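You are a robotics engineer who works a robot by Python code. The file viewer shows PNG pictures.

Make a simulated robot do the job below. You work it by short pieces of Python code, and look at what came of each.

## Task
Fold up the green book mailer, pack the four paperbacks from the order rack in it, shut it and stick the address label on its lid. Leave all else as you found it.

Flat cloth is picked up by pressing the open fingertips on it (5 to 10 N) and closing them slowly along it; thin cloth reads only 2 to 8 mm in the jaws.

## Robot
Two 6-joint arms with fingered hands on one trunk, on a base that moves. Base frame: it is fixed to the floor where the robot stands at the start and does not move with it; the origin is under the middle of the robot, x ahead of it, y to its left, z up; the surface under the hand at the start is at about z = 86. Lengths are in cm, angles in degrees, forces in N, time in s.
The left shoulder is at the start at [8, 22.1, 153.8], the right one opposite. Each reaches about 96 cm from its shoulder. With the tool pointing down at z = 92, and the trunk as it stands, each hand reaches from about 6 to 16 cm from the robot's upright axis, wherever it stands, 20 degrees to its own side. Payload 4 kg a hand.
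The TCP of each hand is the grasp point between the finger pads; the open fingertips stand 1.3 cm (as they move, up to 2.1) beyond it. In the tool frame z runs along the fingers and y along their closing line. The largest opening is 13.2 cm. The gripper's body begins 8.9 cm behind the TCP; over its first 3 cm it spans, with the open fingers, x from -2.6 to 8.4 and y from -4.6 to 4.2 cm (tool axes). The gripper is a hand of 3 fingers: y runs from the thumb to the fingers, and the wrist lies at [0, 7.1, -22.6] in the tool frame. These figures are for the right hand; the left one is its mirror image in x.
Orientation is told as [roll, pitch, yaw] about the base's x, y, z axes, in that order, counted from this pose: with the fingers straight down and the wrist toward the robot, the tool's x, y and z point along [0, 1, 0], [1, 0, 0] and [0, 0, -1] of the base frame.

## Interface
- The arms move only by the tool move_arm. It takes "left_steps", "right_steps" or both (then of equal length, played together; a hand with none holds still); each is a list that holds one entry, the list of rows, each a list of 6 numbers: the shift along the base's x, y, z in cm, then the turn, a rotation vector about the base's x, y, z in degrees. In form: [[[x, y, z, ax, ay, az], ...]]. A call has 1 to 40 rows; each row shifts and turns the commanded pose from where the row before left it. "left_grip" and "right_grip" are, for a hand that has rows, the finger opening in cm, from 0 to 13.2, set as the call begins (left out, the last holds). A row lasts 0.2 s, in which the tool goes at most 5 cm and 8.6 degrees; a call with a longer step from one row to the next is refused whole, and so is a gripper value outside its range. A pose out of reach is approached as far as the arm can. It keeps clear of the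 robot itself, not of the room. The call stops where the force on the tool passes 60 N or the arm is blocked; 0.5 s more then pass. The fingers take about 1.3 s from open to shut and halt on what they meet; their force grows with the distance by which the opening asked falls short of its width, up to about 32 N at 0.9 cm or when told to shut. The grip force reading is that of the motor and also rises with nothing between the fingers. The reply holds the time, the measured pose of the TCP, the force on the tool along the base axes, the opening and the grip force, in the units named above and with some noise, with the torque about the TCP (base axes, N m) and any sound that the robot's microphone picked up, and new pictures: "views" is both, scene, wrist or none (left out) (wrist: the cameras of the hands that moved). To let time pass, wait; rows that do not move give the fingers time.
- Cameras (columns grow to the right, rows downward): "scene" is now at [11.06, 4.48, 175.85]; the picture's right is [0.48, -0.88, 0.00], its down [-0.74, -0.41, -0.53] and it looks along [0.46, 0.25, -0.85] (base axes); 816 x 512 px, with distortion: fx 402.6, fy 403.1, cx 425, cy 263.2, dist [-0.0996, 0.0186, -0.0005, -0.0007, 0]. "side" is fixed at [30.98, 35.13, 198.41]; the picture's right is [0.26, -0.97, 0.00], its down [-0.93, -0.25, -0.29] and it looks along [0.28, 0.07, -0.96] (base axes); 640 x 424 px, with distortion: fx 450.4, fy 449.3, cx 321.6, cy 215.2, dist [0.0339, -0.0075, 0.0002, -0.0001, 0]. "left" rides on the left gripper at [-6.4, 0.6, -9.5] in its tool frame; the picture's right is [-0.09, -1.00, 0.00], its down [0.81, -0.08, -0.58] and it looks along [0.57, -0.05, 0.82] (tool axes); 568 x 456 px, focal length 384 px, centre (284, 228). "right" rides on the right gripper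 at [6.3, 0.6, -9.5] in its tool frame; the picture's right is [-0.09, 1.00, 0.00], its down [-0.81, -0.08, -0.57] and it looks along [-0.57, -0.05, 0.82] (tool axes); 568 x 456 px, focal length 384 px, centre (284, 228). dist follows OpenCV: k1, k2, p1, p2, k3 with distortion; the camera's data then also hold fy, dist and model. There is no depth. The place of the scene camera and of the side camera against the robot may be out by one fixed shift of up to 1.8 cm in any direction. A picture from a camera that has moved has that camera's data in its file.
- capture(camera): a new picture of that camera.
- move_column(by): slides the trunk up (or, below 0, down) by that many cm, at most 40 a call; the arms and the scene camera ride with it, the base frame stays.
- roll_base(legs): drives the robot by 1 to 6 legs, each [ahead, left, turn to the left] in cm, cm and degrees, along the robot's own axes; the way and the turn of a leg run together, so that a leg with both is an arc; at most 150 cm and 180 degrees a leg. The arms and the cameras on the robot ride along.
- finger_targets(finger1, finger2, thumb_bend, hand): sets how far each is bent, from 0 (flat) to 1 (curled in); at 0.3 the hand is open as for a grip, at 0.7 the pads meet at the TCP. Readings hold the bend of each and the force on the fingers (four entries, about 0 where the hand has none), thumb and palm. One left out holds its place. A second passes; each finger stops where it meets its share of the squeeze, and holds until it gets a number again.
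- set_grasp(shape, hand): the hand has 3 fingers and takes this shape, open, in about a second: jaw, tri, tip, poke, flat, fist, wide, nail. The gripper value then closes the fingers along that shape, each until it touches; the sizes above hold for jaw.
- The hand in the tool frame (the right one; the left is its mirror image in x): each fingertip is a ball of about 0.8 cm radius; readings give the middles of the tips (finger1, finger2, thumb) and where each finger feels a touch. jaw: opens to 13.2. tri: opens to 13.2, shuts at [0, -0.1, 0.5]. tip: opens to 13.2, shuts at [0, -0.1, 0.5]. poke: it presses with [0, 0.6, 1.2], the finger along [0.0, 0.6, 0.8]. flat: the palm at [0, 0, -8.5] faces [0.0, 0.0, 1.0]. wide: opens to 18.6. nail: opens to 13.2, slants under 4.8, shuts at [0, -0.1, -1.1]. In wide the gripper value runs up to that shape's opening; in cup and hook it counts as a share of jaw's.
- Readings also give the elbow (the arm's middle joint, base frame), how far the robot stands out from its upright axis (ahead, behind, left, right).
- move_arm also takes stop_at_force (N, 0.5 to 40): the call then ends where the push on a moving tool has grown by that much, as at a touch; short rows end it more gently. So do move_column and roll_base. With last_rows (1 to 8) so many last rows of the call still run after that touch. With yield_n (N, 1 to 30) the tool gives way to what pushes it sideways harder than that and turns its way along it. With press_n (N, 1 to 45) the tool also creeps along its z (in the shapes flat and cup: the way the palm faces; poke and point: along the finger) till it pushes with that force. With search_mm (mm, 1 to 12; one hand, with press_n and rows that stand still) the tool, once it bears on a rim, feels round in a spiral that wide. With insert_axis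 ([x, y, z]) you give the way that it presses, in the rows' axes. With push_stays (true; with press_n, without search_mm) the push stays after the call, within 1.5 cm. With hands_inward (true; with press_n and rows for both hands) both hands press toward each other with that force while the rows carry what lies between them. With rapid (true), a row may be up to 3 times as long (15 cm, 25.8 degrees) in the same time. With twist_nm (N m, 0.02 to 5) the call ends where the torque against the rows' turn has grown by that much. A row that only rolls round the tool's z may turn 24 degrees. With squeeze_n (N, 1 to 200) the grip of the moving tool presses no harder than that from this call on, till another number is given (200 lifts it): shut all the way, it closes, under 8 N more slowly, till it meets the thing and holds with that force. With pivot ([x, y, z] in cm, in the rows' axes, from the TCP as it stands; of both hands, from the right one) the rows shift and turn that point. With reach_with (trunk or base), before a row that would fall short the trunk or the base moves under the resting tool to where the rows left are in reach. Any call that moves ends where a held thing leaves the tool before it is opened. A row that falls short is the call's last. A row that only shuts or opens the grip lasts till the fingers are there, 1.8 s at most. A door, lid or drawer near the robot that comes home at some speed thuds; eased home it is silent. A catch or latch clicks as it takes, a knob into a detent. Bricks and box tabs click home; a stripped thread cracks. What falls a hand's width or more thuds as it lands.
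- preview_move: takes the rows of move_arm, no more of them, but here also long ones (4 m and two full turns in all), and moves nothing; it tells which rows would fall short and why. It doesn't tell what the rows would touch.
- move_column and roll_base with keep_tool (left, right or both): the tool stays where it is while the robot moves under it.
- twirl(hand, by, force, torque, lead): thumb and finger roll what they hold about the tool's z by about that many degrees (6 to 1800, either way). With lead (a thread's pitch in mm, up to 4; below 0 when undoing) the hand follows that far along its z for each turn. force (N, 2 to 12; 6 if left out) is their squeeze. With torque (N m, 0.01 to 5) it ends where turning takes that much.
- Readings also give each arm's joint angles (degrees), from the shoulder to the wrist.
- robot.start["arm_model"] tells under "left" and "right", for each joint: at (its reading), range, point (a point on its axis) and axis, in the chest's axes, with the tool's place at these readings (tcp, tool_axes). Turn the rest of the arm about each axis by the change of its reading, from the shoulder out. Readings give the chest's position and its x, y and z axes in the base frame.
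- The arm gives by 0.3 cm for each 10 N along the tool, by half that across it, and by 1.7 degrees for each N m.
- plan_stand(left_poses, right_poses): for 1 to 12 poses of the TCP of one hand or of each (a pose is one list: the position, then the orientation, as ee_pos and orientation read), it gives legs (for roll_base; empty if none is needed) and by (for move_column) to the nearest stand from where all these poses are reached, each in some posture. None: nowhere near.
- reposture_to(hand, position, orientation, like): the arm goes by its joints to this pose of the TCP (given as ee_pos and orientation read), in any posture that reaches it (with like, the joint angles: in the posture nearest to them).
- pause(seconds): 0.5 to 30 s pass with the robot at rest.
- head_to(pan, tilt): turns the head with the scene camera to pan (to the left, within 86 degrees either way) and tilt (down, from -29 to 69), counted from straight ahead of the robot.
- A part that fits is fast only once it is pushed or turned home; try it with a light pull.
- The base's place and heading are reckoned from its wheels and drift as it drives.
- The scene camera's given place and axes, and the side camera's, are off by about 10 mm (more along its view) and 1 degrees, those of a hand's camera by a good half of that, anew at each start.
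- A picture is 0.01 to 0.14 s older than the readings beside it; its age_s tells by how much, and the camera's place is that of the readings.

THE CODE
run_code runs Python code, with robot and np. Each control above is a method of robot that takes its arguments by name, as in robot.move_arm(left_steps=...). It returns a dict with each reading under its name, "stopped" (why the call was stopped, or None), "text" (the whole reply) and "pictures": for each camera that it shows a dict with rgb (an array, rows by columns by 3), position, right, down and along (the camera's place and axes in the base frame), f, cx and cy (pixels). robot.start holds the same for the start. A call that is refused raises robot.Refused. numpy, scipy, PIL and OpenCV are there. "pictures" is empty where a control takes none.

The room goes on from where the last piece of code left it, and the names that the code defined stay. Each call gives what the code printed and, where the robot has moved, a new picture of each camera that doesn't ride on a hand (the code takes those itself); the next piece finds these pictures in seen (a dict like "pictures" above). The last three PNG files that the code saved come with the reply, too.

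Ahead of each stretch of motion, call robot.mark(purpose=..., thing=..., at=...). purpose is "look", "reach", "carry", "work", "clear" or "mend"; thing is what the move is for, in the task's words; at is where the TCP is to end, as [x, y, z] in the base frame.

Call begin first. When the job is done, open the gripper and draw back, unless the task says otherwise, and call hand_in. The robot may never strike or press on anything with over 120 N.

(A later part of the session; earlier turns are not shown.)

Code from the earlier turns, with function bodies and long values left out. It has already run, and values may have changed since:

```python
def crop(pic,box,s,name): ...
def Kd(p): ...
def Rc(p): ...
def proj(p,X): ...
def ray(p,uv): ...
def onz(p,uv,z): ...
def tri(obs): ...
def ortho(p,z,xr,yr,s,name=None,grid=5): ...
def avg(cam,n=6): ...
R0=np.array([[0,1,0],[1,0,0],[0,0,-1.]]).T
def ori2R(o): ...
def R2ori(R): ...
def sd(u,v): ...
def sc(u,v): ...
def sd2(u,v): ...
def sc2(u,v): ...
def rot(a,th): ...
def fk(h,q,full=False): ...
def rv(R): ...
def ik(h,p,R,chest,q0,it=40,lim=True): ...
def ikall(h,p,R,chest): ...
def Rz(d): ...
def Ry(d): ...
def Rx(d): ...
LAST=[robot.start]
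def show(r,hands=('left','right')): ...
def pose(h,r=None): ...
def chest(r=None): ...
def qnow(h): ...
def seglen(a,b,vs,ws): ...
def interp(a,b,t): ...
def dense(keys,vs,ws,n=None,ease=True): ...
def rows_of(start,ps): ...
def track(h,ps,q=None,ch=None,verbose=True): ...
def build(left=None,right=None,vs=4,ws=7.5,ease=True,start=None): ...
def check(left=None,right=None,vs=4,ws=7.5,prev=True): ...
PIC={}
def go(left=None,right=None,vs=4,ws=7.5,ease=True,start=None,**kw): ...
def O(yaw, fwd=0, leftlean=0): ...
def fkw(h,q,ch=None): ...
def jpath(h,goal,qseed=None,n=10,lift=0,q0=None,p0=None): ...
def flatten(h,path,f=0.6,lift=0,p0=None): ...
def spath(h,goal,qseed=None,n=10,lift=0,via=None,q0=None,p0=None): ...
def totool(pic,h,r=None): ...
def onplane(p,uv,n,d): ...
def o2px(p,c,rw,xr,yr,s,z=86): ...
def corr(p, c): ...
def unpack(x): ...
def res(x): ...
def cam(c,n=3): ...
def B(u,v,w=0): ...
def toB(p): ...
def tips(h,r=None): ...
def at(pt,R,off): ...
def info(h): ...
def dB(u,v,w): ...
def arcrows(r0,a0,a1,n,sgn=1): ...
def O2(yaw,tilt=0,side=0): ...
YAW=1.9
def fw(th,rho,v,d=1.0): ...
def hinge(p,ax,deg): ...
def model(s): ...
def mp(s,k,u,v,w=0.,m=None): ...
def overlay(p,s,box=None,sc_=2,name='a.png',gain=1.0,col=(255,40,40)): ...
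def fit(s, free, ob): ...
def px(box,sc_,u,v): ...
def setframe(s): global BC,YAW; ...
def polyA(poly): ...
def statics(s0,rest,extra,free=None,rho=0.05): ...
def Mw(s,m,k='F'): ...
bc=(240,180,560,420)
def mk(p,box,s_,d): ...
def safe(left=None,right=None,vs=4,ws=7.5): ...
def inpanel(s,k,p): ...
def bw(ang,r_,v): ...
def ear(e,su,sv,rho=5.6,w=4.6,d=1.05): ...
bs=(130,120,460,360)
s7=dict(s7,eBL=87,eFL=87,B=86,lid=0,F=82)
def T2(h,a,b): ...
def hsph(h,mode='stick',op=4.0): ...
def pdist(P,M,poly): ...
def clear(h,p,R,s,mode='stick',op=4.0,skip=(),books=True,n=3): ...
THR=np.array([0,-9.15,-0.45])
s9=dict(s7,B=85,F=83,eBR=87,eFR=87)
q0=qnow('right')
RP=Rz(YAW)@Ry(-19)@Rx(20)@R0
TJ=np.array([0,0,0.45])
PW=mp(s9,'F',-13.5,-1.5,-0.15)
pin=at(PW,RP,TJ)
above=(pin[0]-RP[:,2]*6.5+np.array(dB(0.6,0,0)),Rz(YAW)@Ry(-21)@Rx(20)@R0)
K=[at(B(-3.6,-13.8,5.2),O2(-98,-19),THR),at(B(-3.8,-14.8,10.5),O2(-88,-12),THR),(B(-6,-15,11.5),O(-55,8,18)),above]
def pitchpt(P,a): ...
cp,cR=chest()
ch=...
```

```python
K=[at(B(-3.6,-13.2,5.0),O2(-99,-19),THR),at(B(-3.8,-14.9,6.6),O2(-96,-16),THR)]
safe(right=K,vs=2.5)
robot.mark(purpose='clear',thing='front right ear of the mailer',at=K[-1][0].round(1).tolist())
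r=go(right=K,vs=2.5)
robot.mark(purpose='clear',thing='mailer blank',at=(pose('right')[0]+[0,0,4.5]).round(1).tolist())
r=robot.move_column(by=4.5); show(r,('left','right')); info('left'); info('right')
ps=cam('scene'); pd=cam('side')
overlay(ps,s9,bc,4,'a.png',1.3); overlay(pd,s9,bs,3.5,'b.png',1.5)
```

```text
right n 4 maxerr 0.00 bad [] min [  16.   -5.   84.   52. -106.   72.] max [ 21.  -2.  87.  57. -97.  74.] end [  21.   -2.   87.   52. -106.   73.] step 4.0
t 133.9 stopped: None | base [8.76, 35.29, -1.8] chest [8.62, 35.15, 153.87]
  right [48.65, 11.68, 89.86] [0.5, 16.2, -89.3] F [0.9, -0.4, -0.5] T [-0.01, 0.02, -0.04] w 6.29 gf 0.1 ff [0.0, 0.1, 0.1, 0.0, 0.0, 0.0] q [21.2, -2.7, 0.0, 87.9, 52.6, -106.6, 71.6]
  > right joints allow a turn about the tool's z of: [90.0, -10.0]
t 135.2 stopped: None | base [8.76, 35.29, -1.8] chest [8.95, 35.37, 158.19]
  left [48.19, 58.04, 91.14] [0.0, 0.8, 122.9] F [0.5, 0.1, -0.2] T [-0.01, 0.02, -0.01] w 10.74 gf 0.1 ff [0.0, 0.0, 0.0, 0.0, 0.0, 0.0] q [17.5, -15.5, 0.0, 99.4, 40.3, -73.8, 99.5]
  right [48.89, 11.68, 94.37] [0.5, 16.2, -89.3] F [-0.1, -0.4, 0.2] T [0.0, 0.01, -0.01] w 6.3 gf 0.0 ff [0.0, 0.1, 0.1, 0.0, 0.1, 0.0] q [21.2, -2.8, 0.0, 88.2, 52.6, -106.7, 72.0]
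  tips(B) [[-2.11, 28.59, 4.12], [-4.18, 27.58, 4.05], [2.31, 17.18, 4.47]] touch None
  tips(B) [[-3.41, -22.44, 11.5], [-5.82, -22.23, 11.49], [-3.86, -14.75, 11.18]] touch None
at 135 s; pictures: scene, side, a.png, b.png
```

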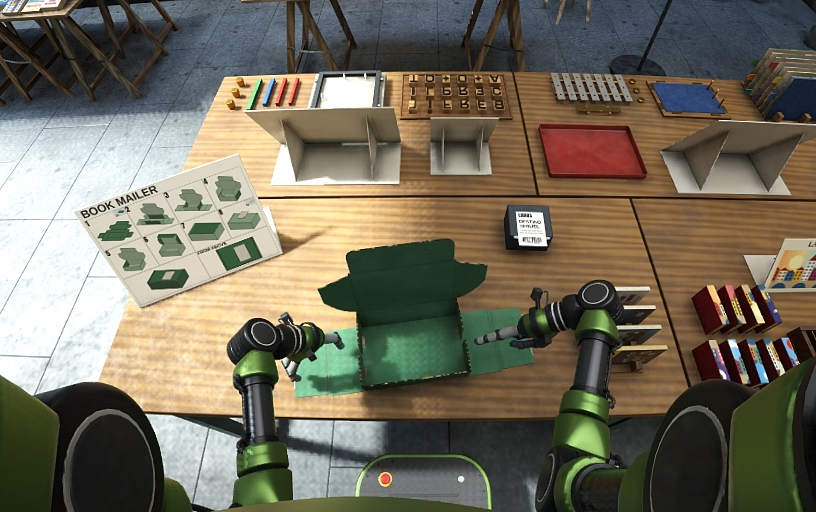

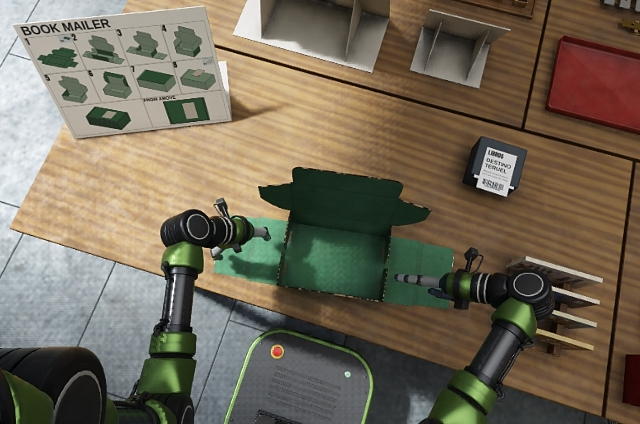

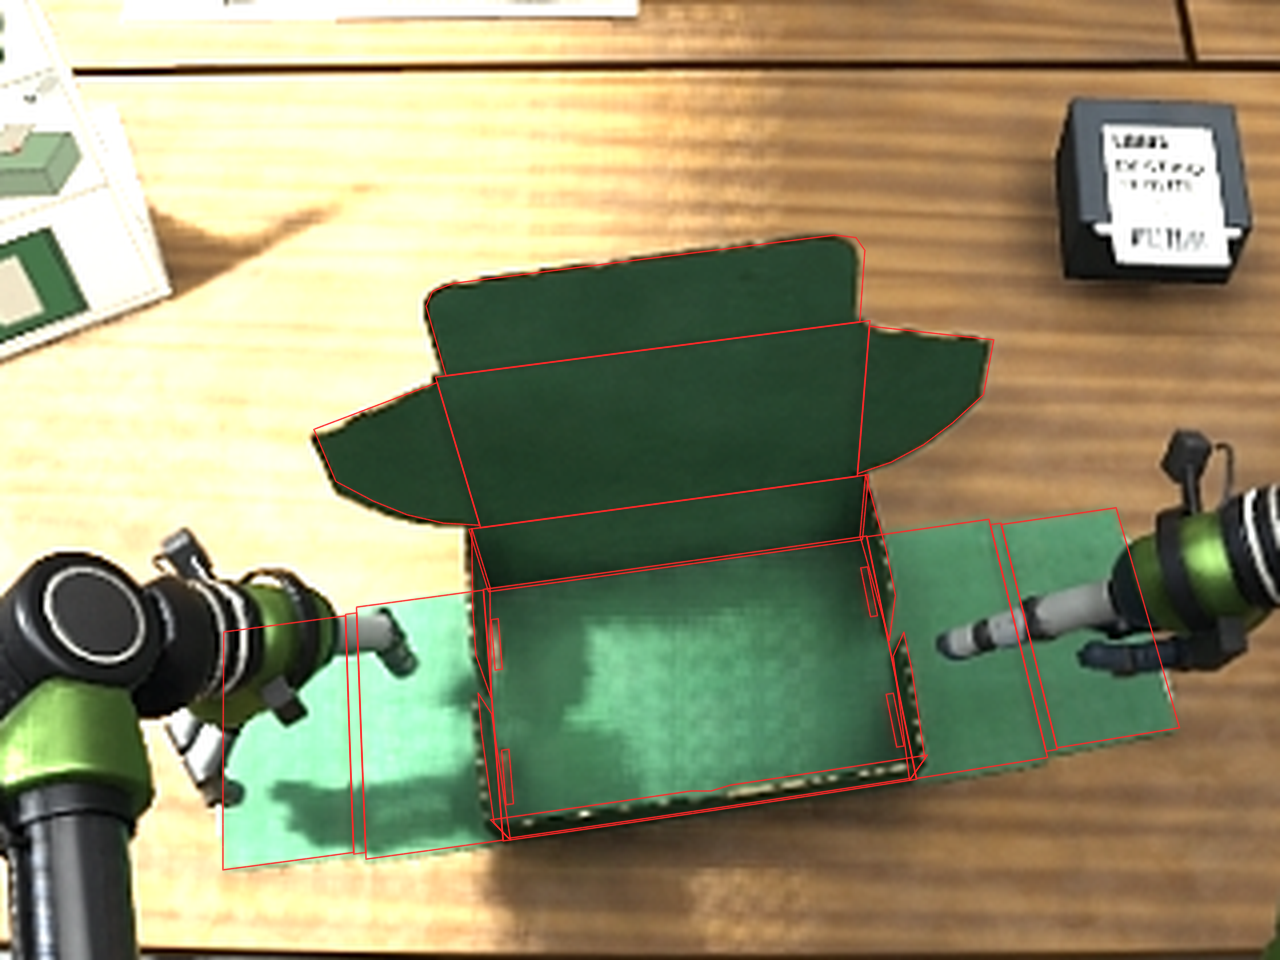

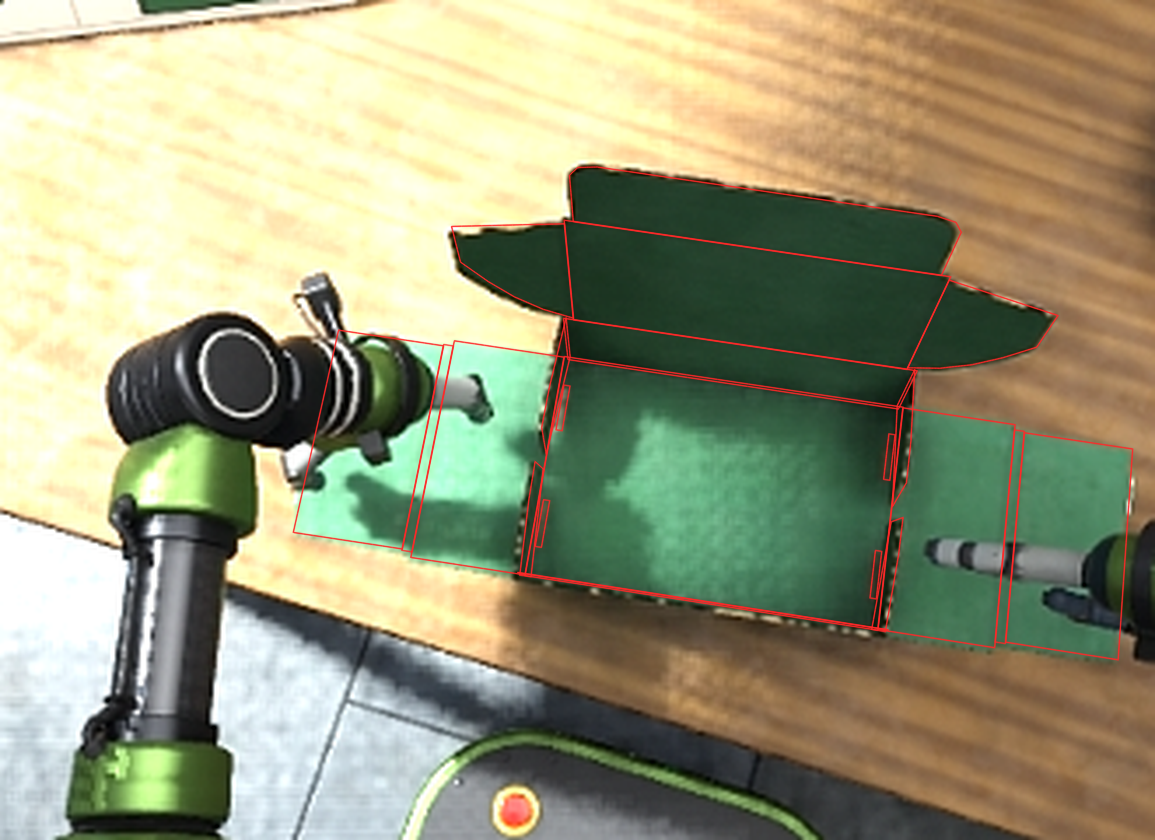

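```python
s9=dict(s9,F=80.5)
RP=Rz(YAW)@Ry(-11)@Rx(18)@R0
PW=mp(s9,'F',-13.4,-1.5,-0.15); pin=at(PW,RP,TJ)
Ra=Rz(YAW)@Ry(-18)@Rx(18)@R0
above=at(PW-RP[:,2]*4.9,Ra,TJ)
KR=[(B(-5.5,-17,11.6),O(-65,8,17)),(B(-8,-9,11.6),O(-25,17,18)),above,pin]
KL=[(B(-2.5,31,5.0),O2(105,-3)),at(B(-5.3,32.6,3.5),O2(92,-6),THR)]
for p,R in dense([pose('right')]+KR,4,8): print(toB(p).round(1),clear('right',p,R,s9,'jaw',6,n=2),clear('right',p,R,s9,'jaw',13,n=1))
safe(left=KL,right=KR,vs=4,ws=8)
```

```text
[ -4.8 -22.6   8.5] [('eFR:thumb', 5.4), ('iR:fing', 6.1)] [('eFR:thumb', 2.5)]
[ -5.  -20.9   9.4] [('eFR:thumb', 4.0), ('F:thumb', 5.8)] [('eFR:thumb', 2.2)]
[ -5.2 -19.3  10.4] [('eFR:thumb', 3.2), ('F:thumb', 4.6)] [('eFR:thumb', 2.9)]
[ -5.4 -17.6  11.3] [('eFR:thumb', 3.1), ('F:thumb', 4.0)] [('F:thumb', 3.8)]
[ -5.8 -16.   11.6] [('eFR:thumb', 3.0), ('F:thumb', 3.4)] [('F:thumb', 3.6)]
[ -6.3 -14.4  11.6] [('F:thumb', 2.9), ('eFR:thumb', 3.0)] [('F:thumb', 3.4)]
[ -6.8 -12.8  11.6] [('F:thumb', 2.6), ('eFR:fing', 3.0)] [('F:thumb', 3.4)]
[ -7.3 -11.3  11.6] [('eFR:fing', 2.2), ('F:thumb', 2.4)] [('F:thumb', 3.6)]
[-7.8 -9.7 11.6] [('eFR:fing', 2.0), ('F:thumb', 2.3)] [('eFR:fing', 3.1)]
[-8.3 -8.2 11.4] [('F:thumb', 2.3), ('eFR:fing', 2.5)] [('eFR:fing', 3.0)]
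[-8.8 -6.6 11. ] [('F:thumb', 2.3), ('eFR:fing', 3.6)] [('eFR:fing', 3.8)]
[-9.4 -5.1 10.5] [('F:thumb', 2.6), ('eFR:fing', 5.2)] [('eFR:fing', 5.4)]
[-9.9 -3.6 10.1] [('F:thumb', 2.9), ('eFR:fing', 7.0)] [('F:thumb', 6.2)]
[-9.5 -2.3  7.3] [('F:fing', 2.7), ('table:thumb', 5.4)] [('table:thumb', 4.5)]
[-9.1 -1.6  5.4] [('F:fing', 2.7), ('table:thumb', 3.7)] [('table:thumb', 3.0)]
left n 15 maxerr 0.02 bad [] min [  19.  -15.   79.   34. -110.   49.] max [ 54.  -0.  98.  42. -76.  97.] end [  54.   -0.   79.   34. -110.   49.] step 4.0
right n 15 maxerr 0.35 bad [4, 5] min [ -26.  -14.   89.   22. -115.   13.] max [  20.   -3.  108.   52. -108.   70.] end [ -26.   -7.   93.   24. -109.   13.] step 8.0
at 135 s; pictures: scene, side
```

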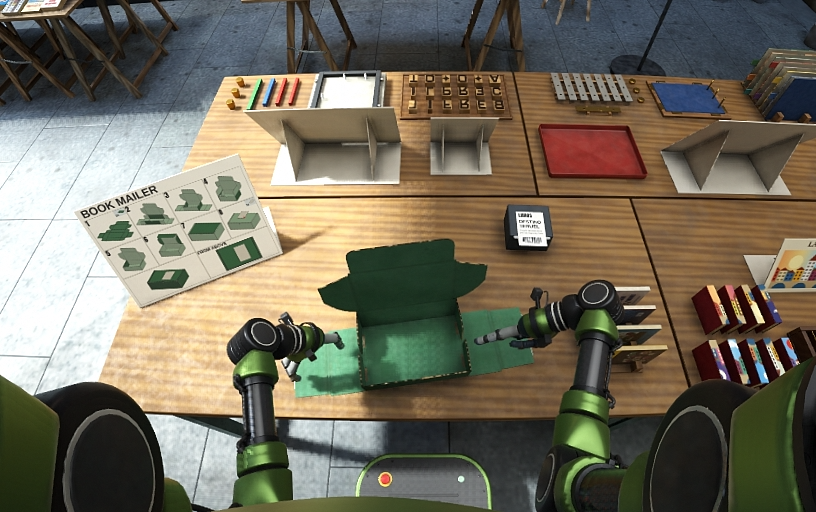

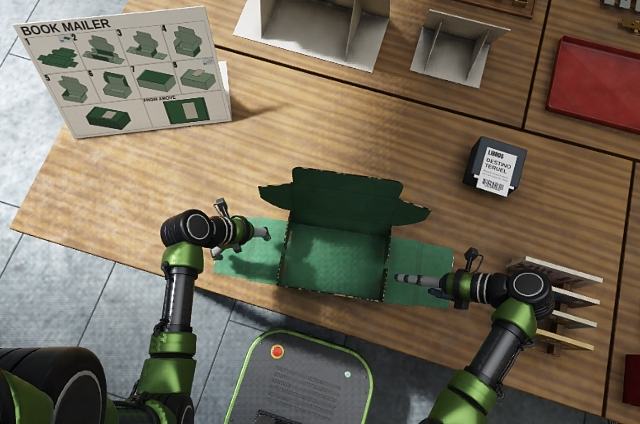

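```python
KR=[(B(-5.5,-17,11.3),O(-65,10,17)),(B(-8,-9,11.4),O(-25,19,18)),above,pin]
KL=[(B(-2.5,31,5.0),O2(105,-3)),at(B(-5.3,32.6,5.0),O2(92,-6),THR)]
safe(left=KL,right=KR,vs=4,ws=8)
robot.mark(purpose='reach',thing='front wall of the mailer',at=pin[0].round(1).tolist())
r=robot.set_grasp(shape='jaw',hand='right'); show(r,('right',))
r=go(left=KL,right=KR,vs=4,ws=8,right_grip=5.0); info('right')
if r['stopped'] is None and np.linalg.norm(pose('right')[0]-pin[0])<0.6:
    r=robot.move_arm(right_steps=[[[0]*6]],right_grip=0,squeeze_n=26,views='wrist'); show(r,('right',)); info('right'); PIC.update(r['pictures'])
    robot.mark(purpose='reach',thing='left side wall of the mailer',at=KL[-1][0].round(1).tolist())
    r=robot.finger_targets(finger1=0.92,finger2=0.92,thumb_bend=0.12,hand='left'); show(r,('left',)); print(r['left_fingertips'])
ps=cam('scene'); pd=cam('side')
overlay(ps,s9,bc,4,'a.png',1.3); overlay(pd,s9,bs,3.5,'b.png',1.5); overlay(cam('right'),s9,None,1.6,'c.png',1.3)
```

```text
left n 16 maxerr 0.02 bad [] min [  19.  -15.   82.   34. -113.   50.] max [ 54.  -1.  98.  42. -75.  97.] end [  54.   -1.   82.   34. -113.   50.] step 4.0
right n 16 maxerr 0.00 bad [] min [ -26.  -15.   89.   22. -114.   13.] max [  20.   -3.  108.   52. -108.   70.] end [ -26.   -7.   93.   24. -109.   13.] step 9.0
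t 136.1 stopped: None | base [8.76, 35.29, -1.8] chest [8.93, 35.36, 158.24]
  right [48.69, 11.61, 94.34] [0.5, 16.2, -89.3] F [-0.6, -0.6, 0.5] T [-0.01, 0.01, 0.0] w 13.07 gf 0.0 ff [0.0, 0.0, 0.0, 0.0, 0.0, 0.1] q [21.2, -2.9, 0.0, 88.4, 52.6, -106.8, 72.0]
t 140.9 stopped: None | base [8.76, 35.29, -1.8] chest [8.88, 35.41, 158.14]
  left [40.92, 76.5, 89.89] [0.0, 5.8, 98.0] F [-0.5, 0.1, -0.8] T [-0.02, 0.03, -0.01] w 10.74 gf 0.0 ff [0.0, 0.0, 0.1, 0.0, 0.0, 0.1] q [54.8, -1.5, 0.0, 82.7, 33.8, -112.9, 49.9]
  right [42.25, 33.17, 91.7] [17.6, -11.0, 5.9] F [-0.8, -0.2, 0.2] T [0.01, -0.02, 0.02] w 5.0 gf 0.1 ff [0.0, 0.0, 0.0, 0.1, 0.0, 0.0] q [-26.7, -7.4, 0.0, 93.1, 23.5, -109.1, 13.7]
  > left joints allow a turn about the tool's z of: [0.0, -120.0]
  > right joints allow a turn about the tool's z of: [150.0, -180.0]
  tips(B) [[-5.77, -0.12, 5.96], [-5.59, -2.44, 5.29], [-12.33, -1.26, 4.37]] touch None
t 143.8 stopped: None | base [8.76, 35.29, -1.8] chest [8.92, 35.43, 158.14]
  right [42.25, 33.15, 91.74] [17.6, -11.0, 5.9] F [0.1, 1.3, -0.3] T [0.01, 0.01, -0.01] w 0.02 gf 25.6 ff [12.3, 12.8, 0.0, 0.1, 24.8, 0.0] q [-26.6, -7.4, 0.0, 93.2, 23.5, -109.2, 13.7]
  > right joints allow a turn about the tool's z of: [150.0, -180.0]
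  tips(B) [[-8.15, -0.13, 5.64], [-8.0, -2.37, 4.76], [-9.46, -1.31, 5.03]] touch [[1.12, 0.43, 0.47], [-1.12, 0.32, 0.32], [-0.01, 0.09, 0.19]]
t 145.2 stopped: None | base [8.76, 35.29, -1.8] chest [8.92, 35.43, 158.14]
  left [40.95, 76.54, 89.89] [0.0, 5.8, 98.0] F [0.6, -0.1, -0.5] T [0.0, 0.01, 0.01] w 6.6 gf 0.0 ff [0.0, 0.0, 0.0, 0.0, 0.0, 0.0] q [54.8, -1.5, 0.0, 82.7, 33.7, -112.9, 49.9]
[[-1.14, -1.32, -1.62], [1.19, -1.29, -1.71], [-0.02, -9.34, -0.58]]
at 145 s; pictures: scene, side, a.png, b.png, c.png
```

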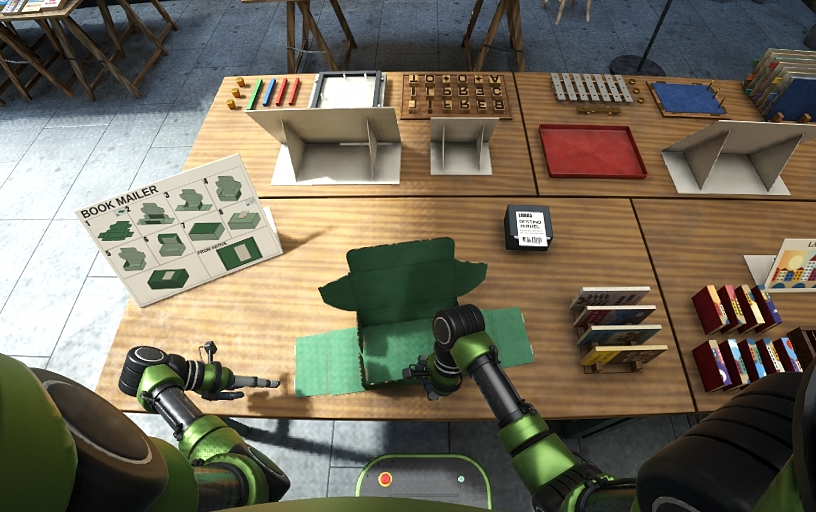

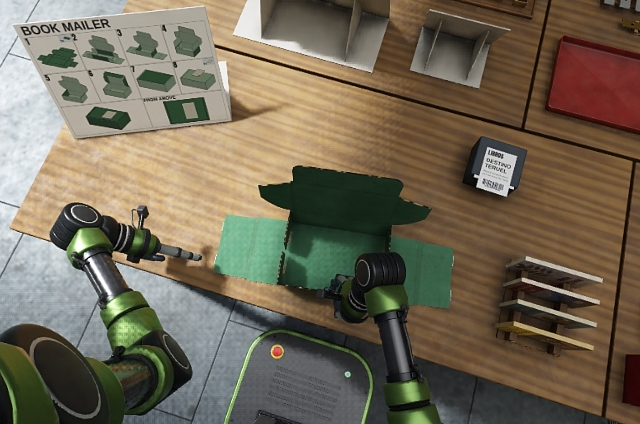

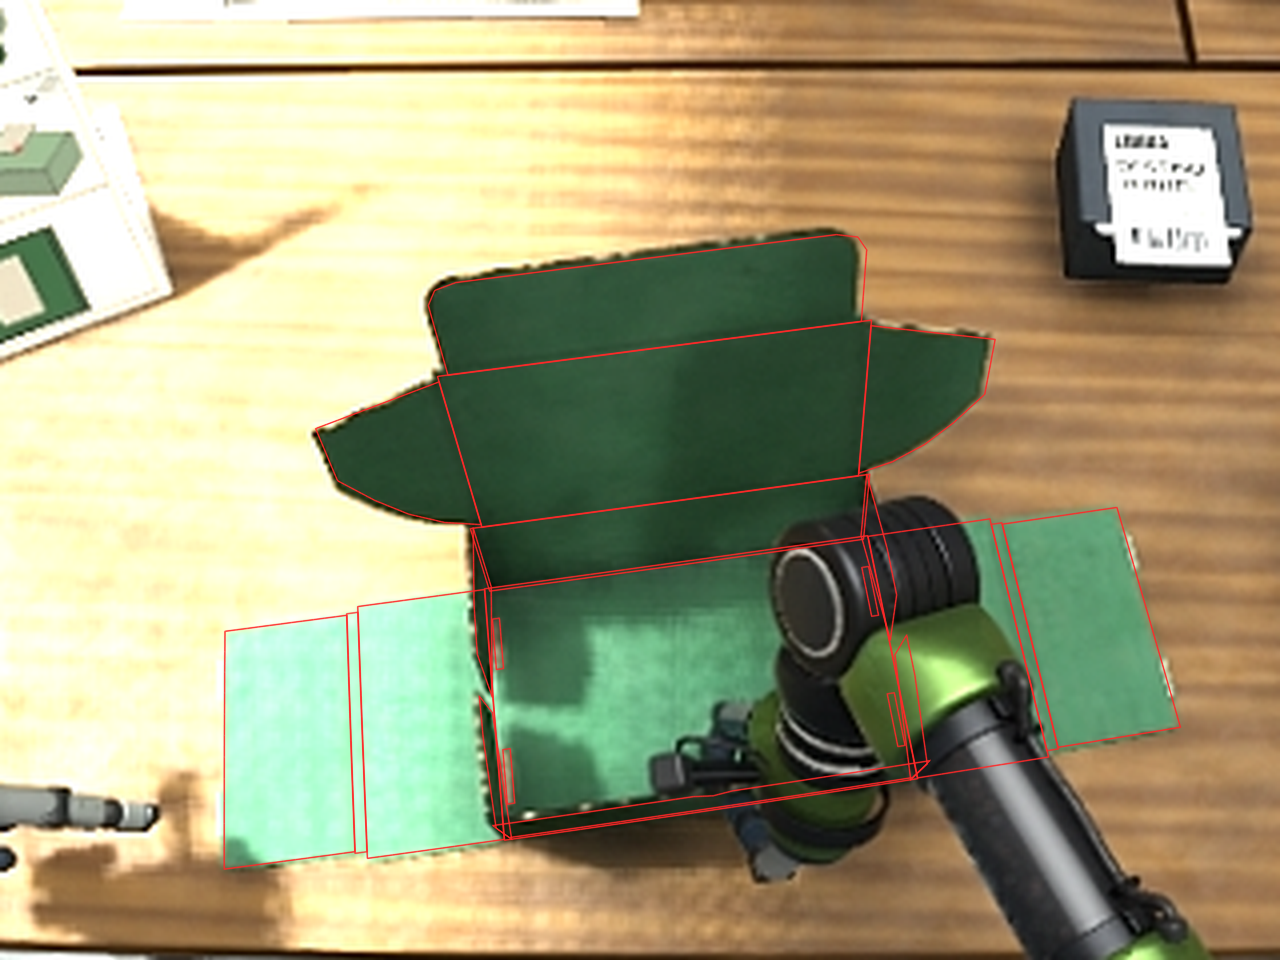

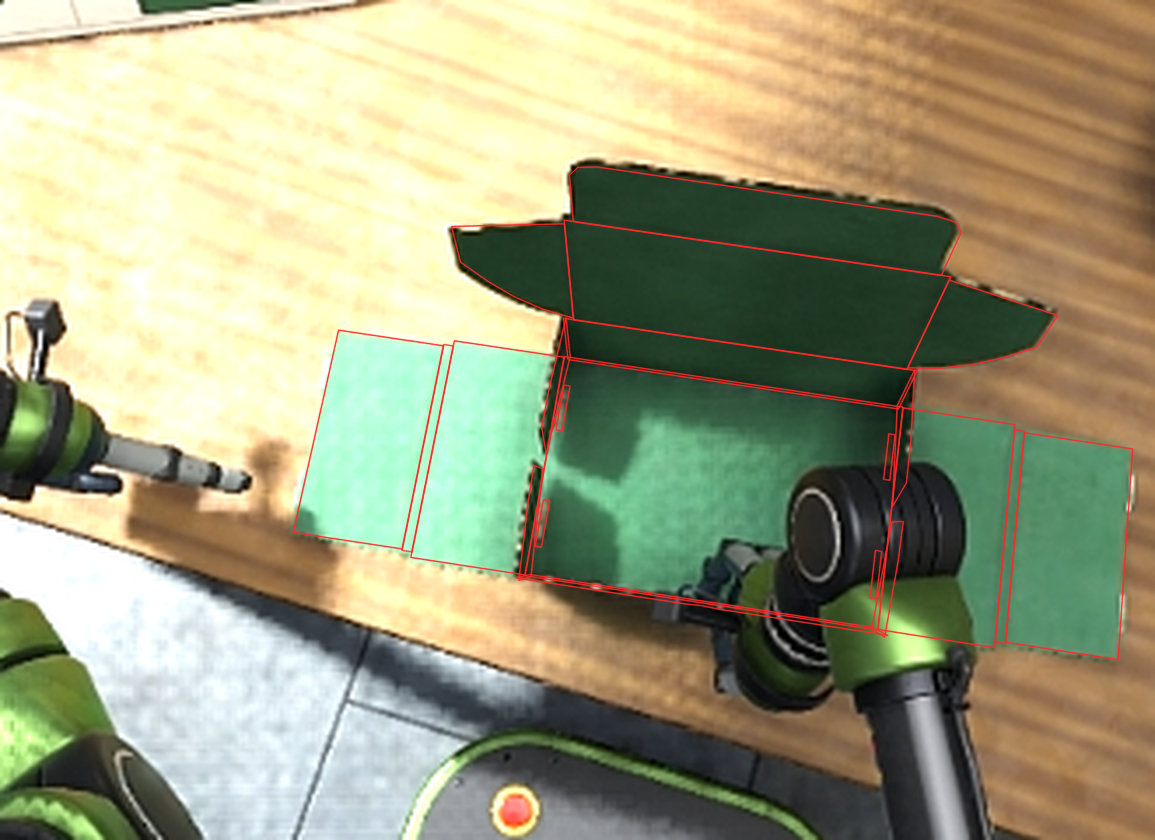

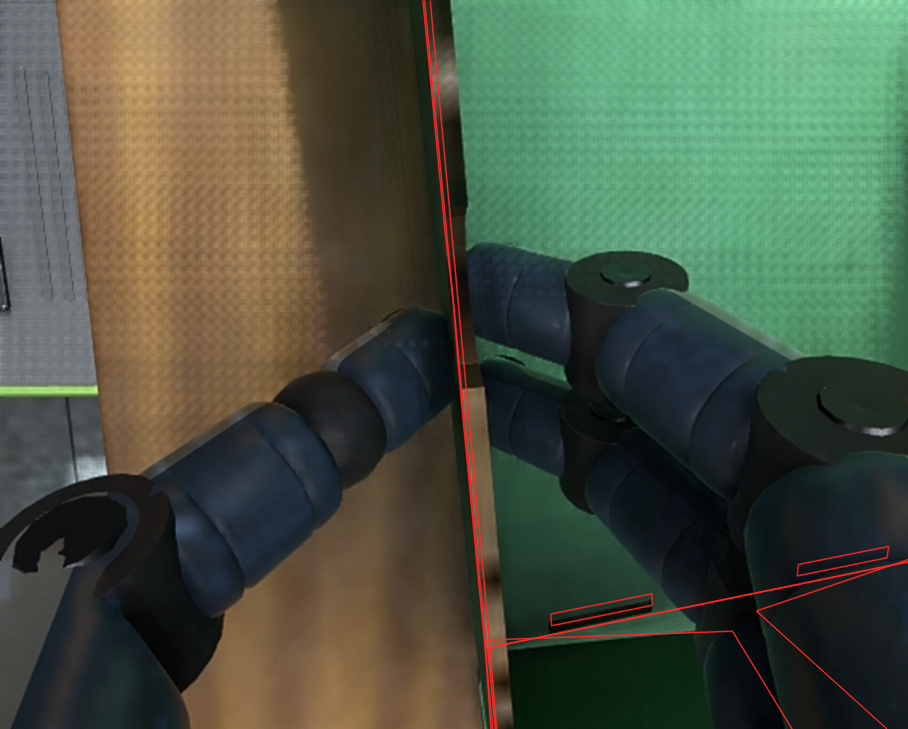

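```python
PIN0=pose('right'); PW0=PIN0[0]+PIN0[1]@TJ
def liftpose(a): return at(pitchpt(PW0,a),Rz(YAW)@Ry(-(11+7*a/17))@Rx(18)@R0,TJ)
KR=[liftpose(a) for a in (4,8,12,17)]
THS=np.array([0,-9.3,-0.55])
KL=[at(B(-5.2,31.8,1.3),O2(92,-6),THS)]
safe(left=KL,right=KR,vs=1.2,ws=4)
robot.mark(purpose='work',thing='mailer blank, tipped up to get under the left side wall',at=KR[-1][0].round(1).tolist())
r=go(left=KL,right=KR,vs=1.2,ws=4); info('left'); info('right')
ps=cam('scene'); pd=cam('side'); pl=cam('left')
def pitched(s,a):
    c=pitchpt(B(0,0,0),a); return dict(s,x=c[0],y=c[1],z=c[2],pitch=a)
s10=pitched(dict(s9,F=75,B=82),17)
overlay(ps,s10,bc,4,'a.png',1.2); overlay(pd,s10,bs,3.5,'b.png',1.3); overlay(pl,s10,None,1.6,'c.png',1.3)
```

```text
left n 6 maxerr 0.01 bad [] min [  54.   -1.   74.   33. -112.   47.] max [  54.    0.   81.   34. -107.   50.] end [  54.    0.   74.   33. -107.   47.] step 2.0
right n 6 maxerr 0.02 bad [] min [ -27.   -8.   94.   22. -111.   14.] max [ -27.   -7.  102.   23. -109.   14.] end [ -27.   -8.  102.   22. -111.   14.] step 2.0
t 147.1 stopped: None | base [8.76, 35.29, -1.8] chest [8.92, 35.42, 158.14]
  left [41.02, 75.76, 85.93] [0.0, 5.8, 98.0] F [0.6, -0.2, -1.0] T [-0.03, 0.0, -0.01] w 6.28 gf 0.0 ff [0.0, 0.0, 0.1, 0.0, 0.1, 0.0] q [53.8, -0.4, 0.0, 74.7, 32.9, -106.6, 46.8]
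  right [44.4, 33.23, 96.64] [18.0, -17.9, 6.2] F [0.3, 0.2, -0.7] T [0.01, 0.09, 0.01] w 0.04 gf 25.9 ff [13.6, 12.5, 0.0, 0.0, 26.3, 0.1] q [-26.4, -9.2, 0.0, 103.3, 21.7, -110.9, 13.8]
  > left joints allow a turn about the tool's z of: [30.0, -120.0]
  > right joints allow a turn about the tool's z of: [150.0, -180.0]
  tips(B) [[-4.47, 39.46, 2.73], [-6.81, 39.29, 2.68], [-5.37, 31.87, 1.15]] touch None
  tips(B) [[-5.91, -0.22, 10.53], [-5.78, -2.51, 9.77], [-7.26, -1.46, 9.88]] touch [[1.2, 0.39, 0.27], [-1.12, 0.3, 0.25], [0.01, 0.14, 0.42]]
at 147 s; pictures: scene, side, a.png, b.png, c.png
```

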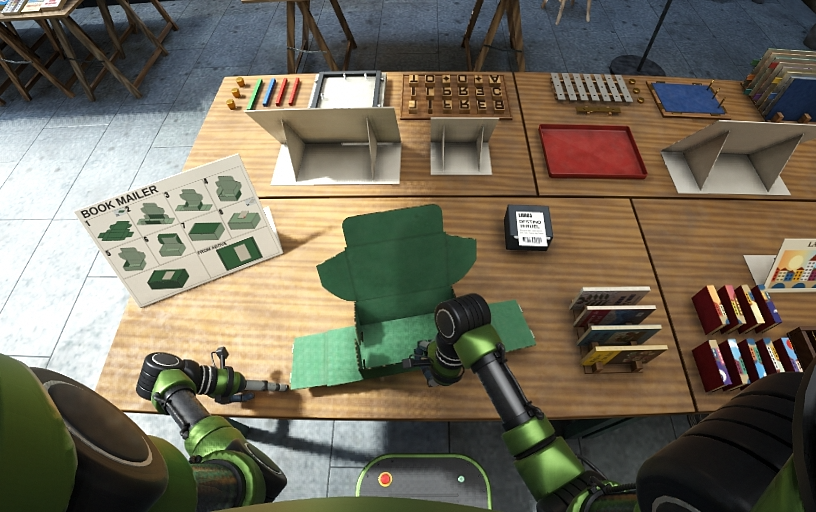

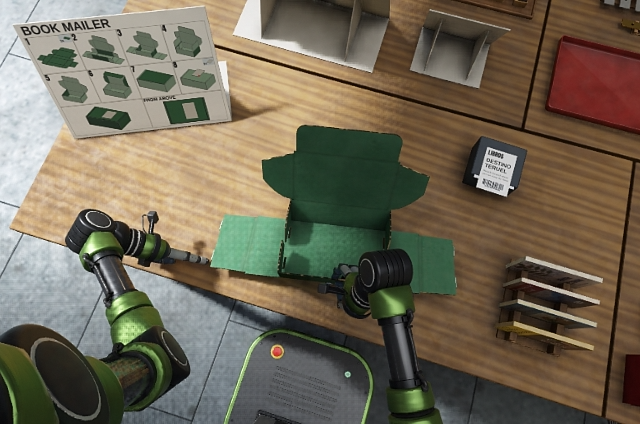

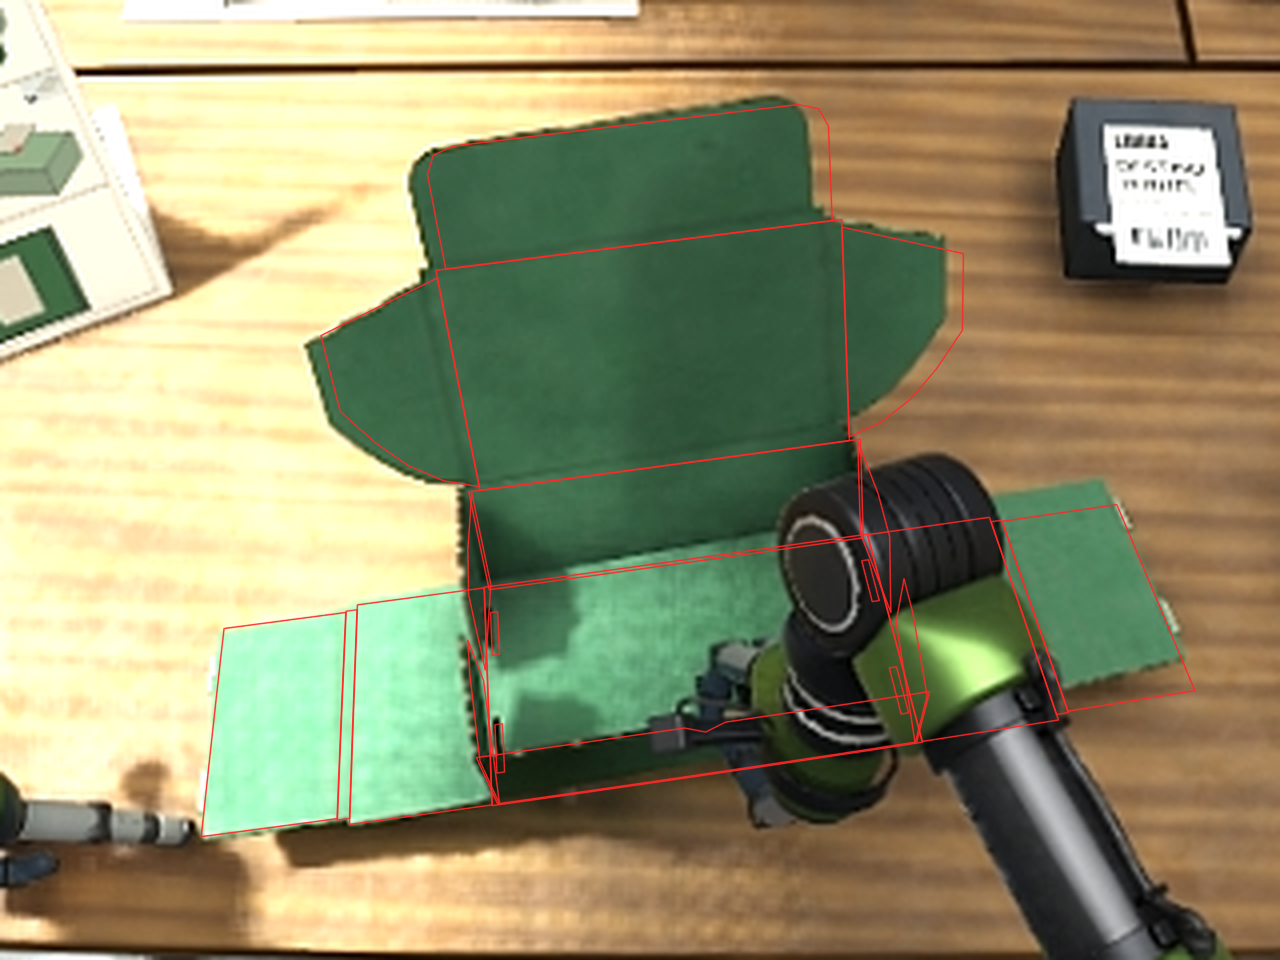

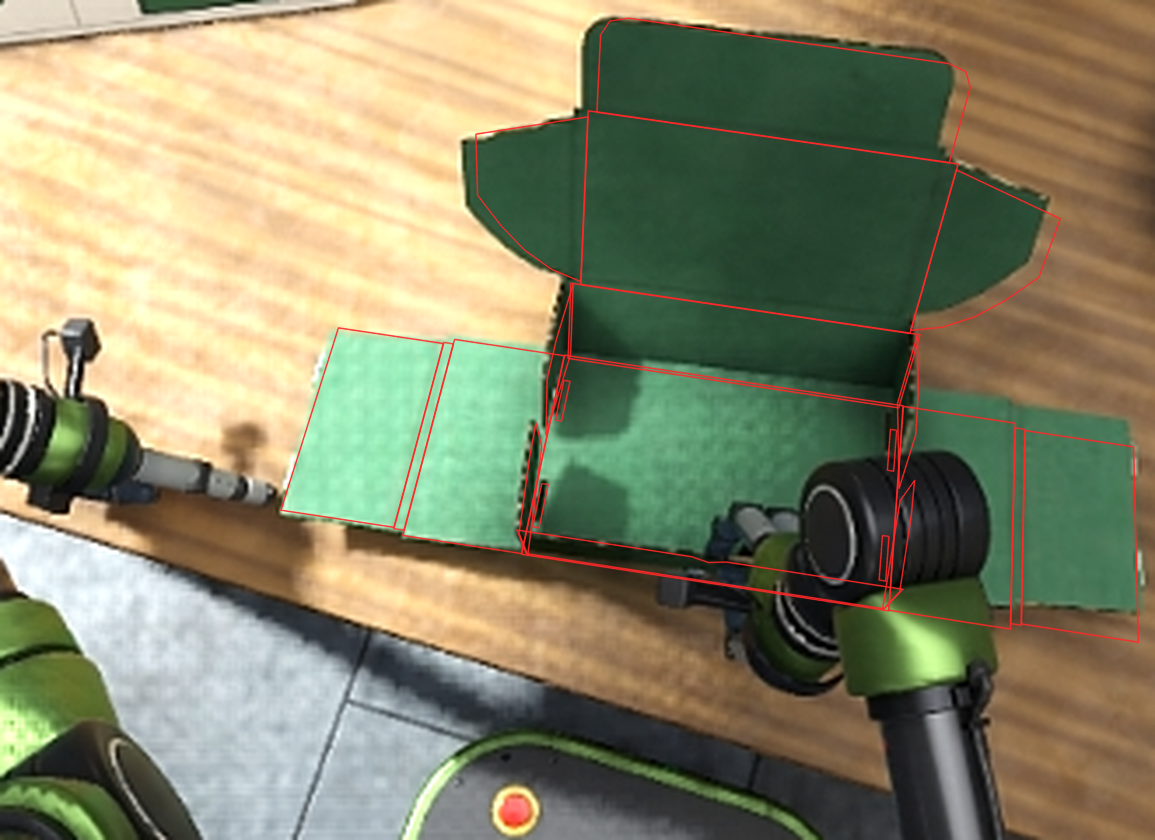

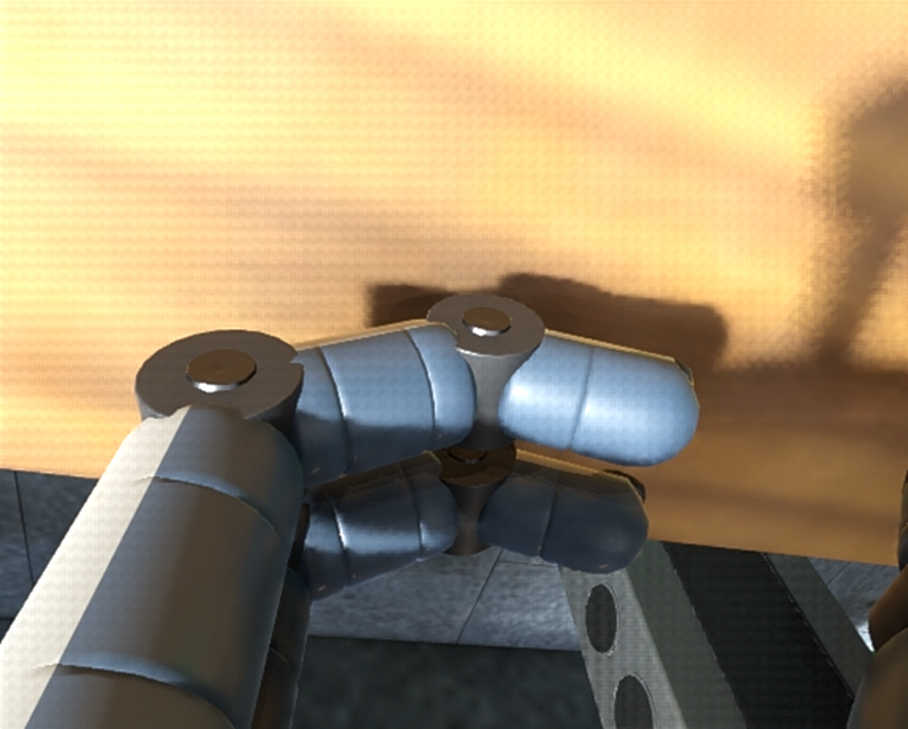

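```python
ob=mk(ps,bc,4,{('iL',(-7.6,29.32)):(204,839),('iL',(7.6,29.32)):(224,628),('iR',(7.6,-29.32)):(1104,479),('iR',(-7.6,-29.32)):(1184,659),('wL',(28.9,18.7)):(307,346),('wR',(28.9,-18.7)):(944,236)})+mk(pd,bs,3.5,{('iL',(-7.6,29.32)):(281,513),('iL',(7.6,29.32)):(337,327),('iR',(7.6,-29.32)):(1129,422),('iR',(-7.6,-29.32)):(1138,612),('wL',(28.9,18.7)):(463,141),('wR',(28.9,-18.7)):(1049,199)})
s11=fit(dict(s10,roll=-2,oL=0,oR=0),['x','y','z','yaw','pitch','roll','B','oL','oR'],ob)
for k,u,v in (('iL',-7.6,29.3),('iL',-5,29.3),('iL',7.6,29.3),('base',8.15,12.5),('base',8.15,-12.5),('iR',7.6,-29.3),('base',-8.15,0)): print(k,u,v,toB(mp(s11,k,u,v,-0.3)).round(1))
overlay(ps,s11,bc,4,'a.png',1.2); overlay(pd,s11,bs,3.5,'b.png',1.3)
```

```text
{'x': 52.51, 'y': 35.73, 'z': 88.37, 'yaw': 8.02, 'pitch': 16.66, 'roll': -0.85, 'B': 83.78, 'oL': 1.29, 'oR': -1.56} res [0.6 0.4 0.8 0.5 0.3 0.3 0.5 0.4 0.2 0.2 0.1 0.5 1.1 0.6 0.5 0.2 0.  0.6 0.7 0.3 0.5 0.6 0.4 0.2]
iL -7.6 29.3 [-6.9 29.1  3.9]
iL -5 29.3 [-4.4 29.2  3.2]
iL 7.6 29.3 [ 7.7 29.6 -0.5]
base 8.15 12.5 [ 8.7 12.8 -0.7]
base 8.15 -12.5 [  9.7 -12.2  -0.4]
iR 7.6 -29.3 [  9.6 -29.   -0.4]
base -8.15 0 [-6.4 -0.2  4.1]
at 147 s; pictures: a.png, b.png
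```

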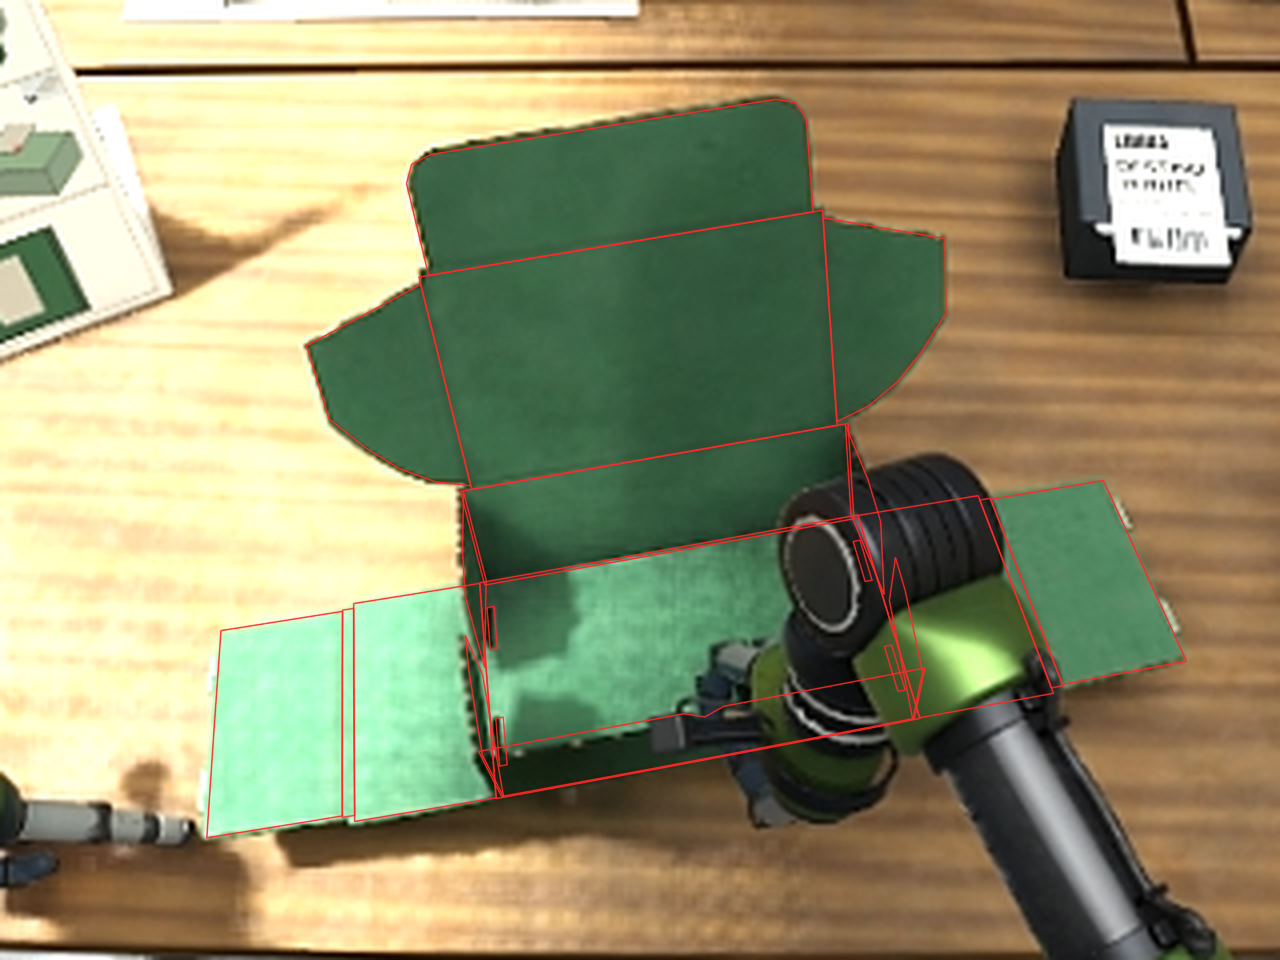

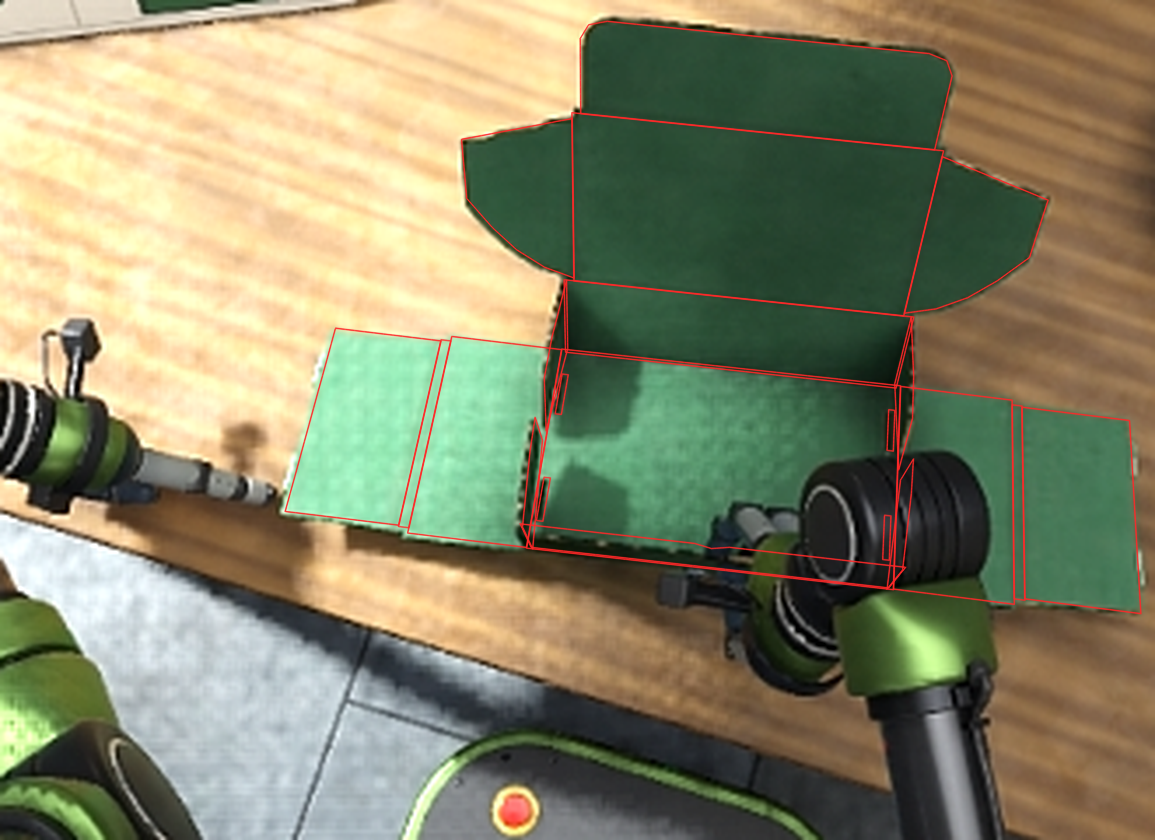

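```python
KL=[at(B(-5.1,29.1,1.2),O2(92,-6),THS),at(B(-5.0,27.7,2.0),O2(92,-9),THS)]
safe(left=KL,vs=1.3,ws=4)
robot.mark(purpose='reach',thing='left side wall of the mailer',at=KL[-1][0].round(1).tolist())
r=go(left=KL,vs=1.3,ws=4); info('left')
KL=[at(B(-4.8,25.7,3.6),O2(92,-15),THS)]
KR=[liftpose(a) for a in (12,8,4,0)]
if r['stopped'] is None:
    safe(left=KL,right=KR,vs=1.1,ws=4)
    robot.mark(purpose='work',thing='left side wall of the mailer',at=KL[-1][0].round(1).tolist())
    r=go(left=KL,right=KR,vs=1.1,ws=4); info('left'); info('right')
ps=cam('scene'); pd=cam('side')
s12=dict(s9,oL=19,iL=12)
overlay(ps,s12,bc,4,'a.png',1.2); overlay(pd,s12,bs,3.5,'b.png',1.3)
```

```text
left n 5 maxerr 0.02 bad [] min [  50.   -3.   74.   33. -106.   47.] max [  53.   -0.   77.   37. -105.   51.] end [  50.   -3.   76.   37. -106.   51.] step 2.0
t 148.6 stopped: None | base [8.76, 35.29, -1.8] chest [8.92, 35.41, 158.14]
  left [41.94, 71.55, 86.36] [0.1, 9.3, 98.4] F [-0.1, 1.6, -0.4] T [-0.03, -0.01, -0.02] w 6.28 gf 0.8 ff [0.1, 0.0, 0.0, 0.0, 0.8, 0.1] q [49.9, -3.1, 0.0, 77.3, 37.7, -106.4, 50.9]
  > left joints allow a turn about the tool's z of: [20.0, -110.0]
  tips(B) [[-3.99, 35.38, 3.25], [-6.33, 35.19, 3.22], [-4.86, 27.73, 2.19]] touch [None, None, [-0.31, -8.18, -4.6]]
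left n 6 maxerr 0.01 bad [] min [  49.   -2.   75.   38. -109.   51.] max [  50.   -2.   76.   42. -107.   52.] end [  49.   -2.   75.   42. -109.   52.] step 1.0
right n 6 maxerr 0.02 bad [] min [ -27.   -9.   93.   22. -111.   13.] max [ -27.   -7.  102.   24. -109.   14.] end [ -27.   -7.   93.   24. -109.   13.] step 2.0
t 150.4 stopped: None | base [8.76, 35.29, -1.8] chest [8.91, 35.43, 158.15]
  left [42.24, 69.27, 86.89] [-0.4, 15.0, 97.8] F [-1.0, 0.5, -0.6] T [0.05, -0.03, -0.03] w 6.22 gf 0.7 ff [0.1, 0.0, 0.1, 0.0, 0.7, 0.0] q [49.5, -2.8, 0.0, 75.8, 42.2, -109.0, 51.2]
  right [42.26, 32.99, 91.87] [18.3, -11.3, 5.7] F [2.2, 0.2, 2.5] T [0.0, -0.06, -0.04] w 0.04 gf 25.6 ff [13.4, 12.4, 0.0, 0.1, 24.8, 0.0] q [-26.2, -7.6, 0.0, 93.3, 23.7, -108.9, 13.0]
  > left joints allow a turn about the tool's z of: [10.0, -110.0]
  > right joints allow a turn about the tool's z of: [150.0, -180.0]
  tips(B) [[-3.99, 33.39, 3.92], [-6.32, 33.22, 3.88], [-4.95, 25.83, 3.57]] touch [None, None, [-0.1, -7.95, -4.56]]
  tips(B) [[-8.13, -0.29, 5.76], [-8.01, -2.52, 4.88], [-9.46, -1.46, 5.16]] touch [[1.17, 0.35, 0.46], [-1.13, 0.3, 0.55], [0.01, -0.01, 0.33]]
at 150 s; pictures: scene, side, a.png, b.png
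```

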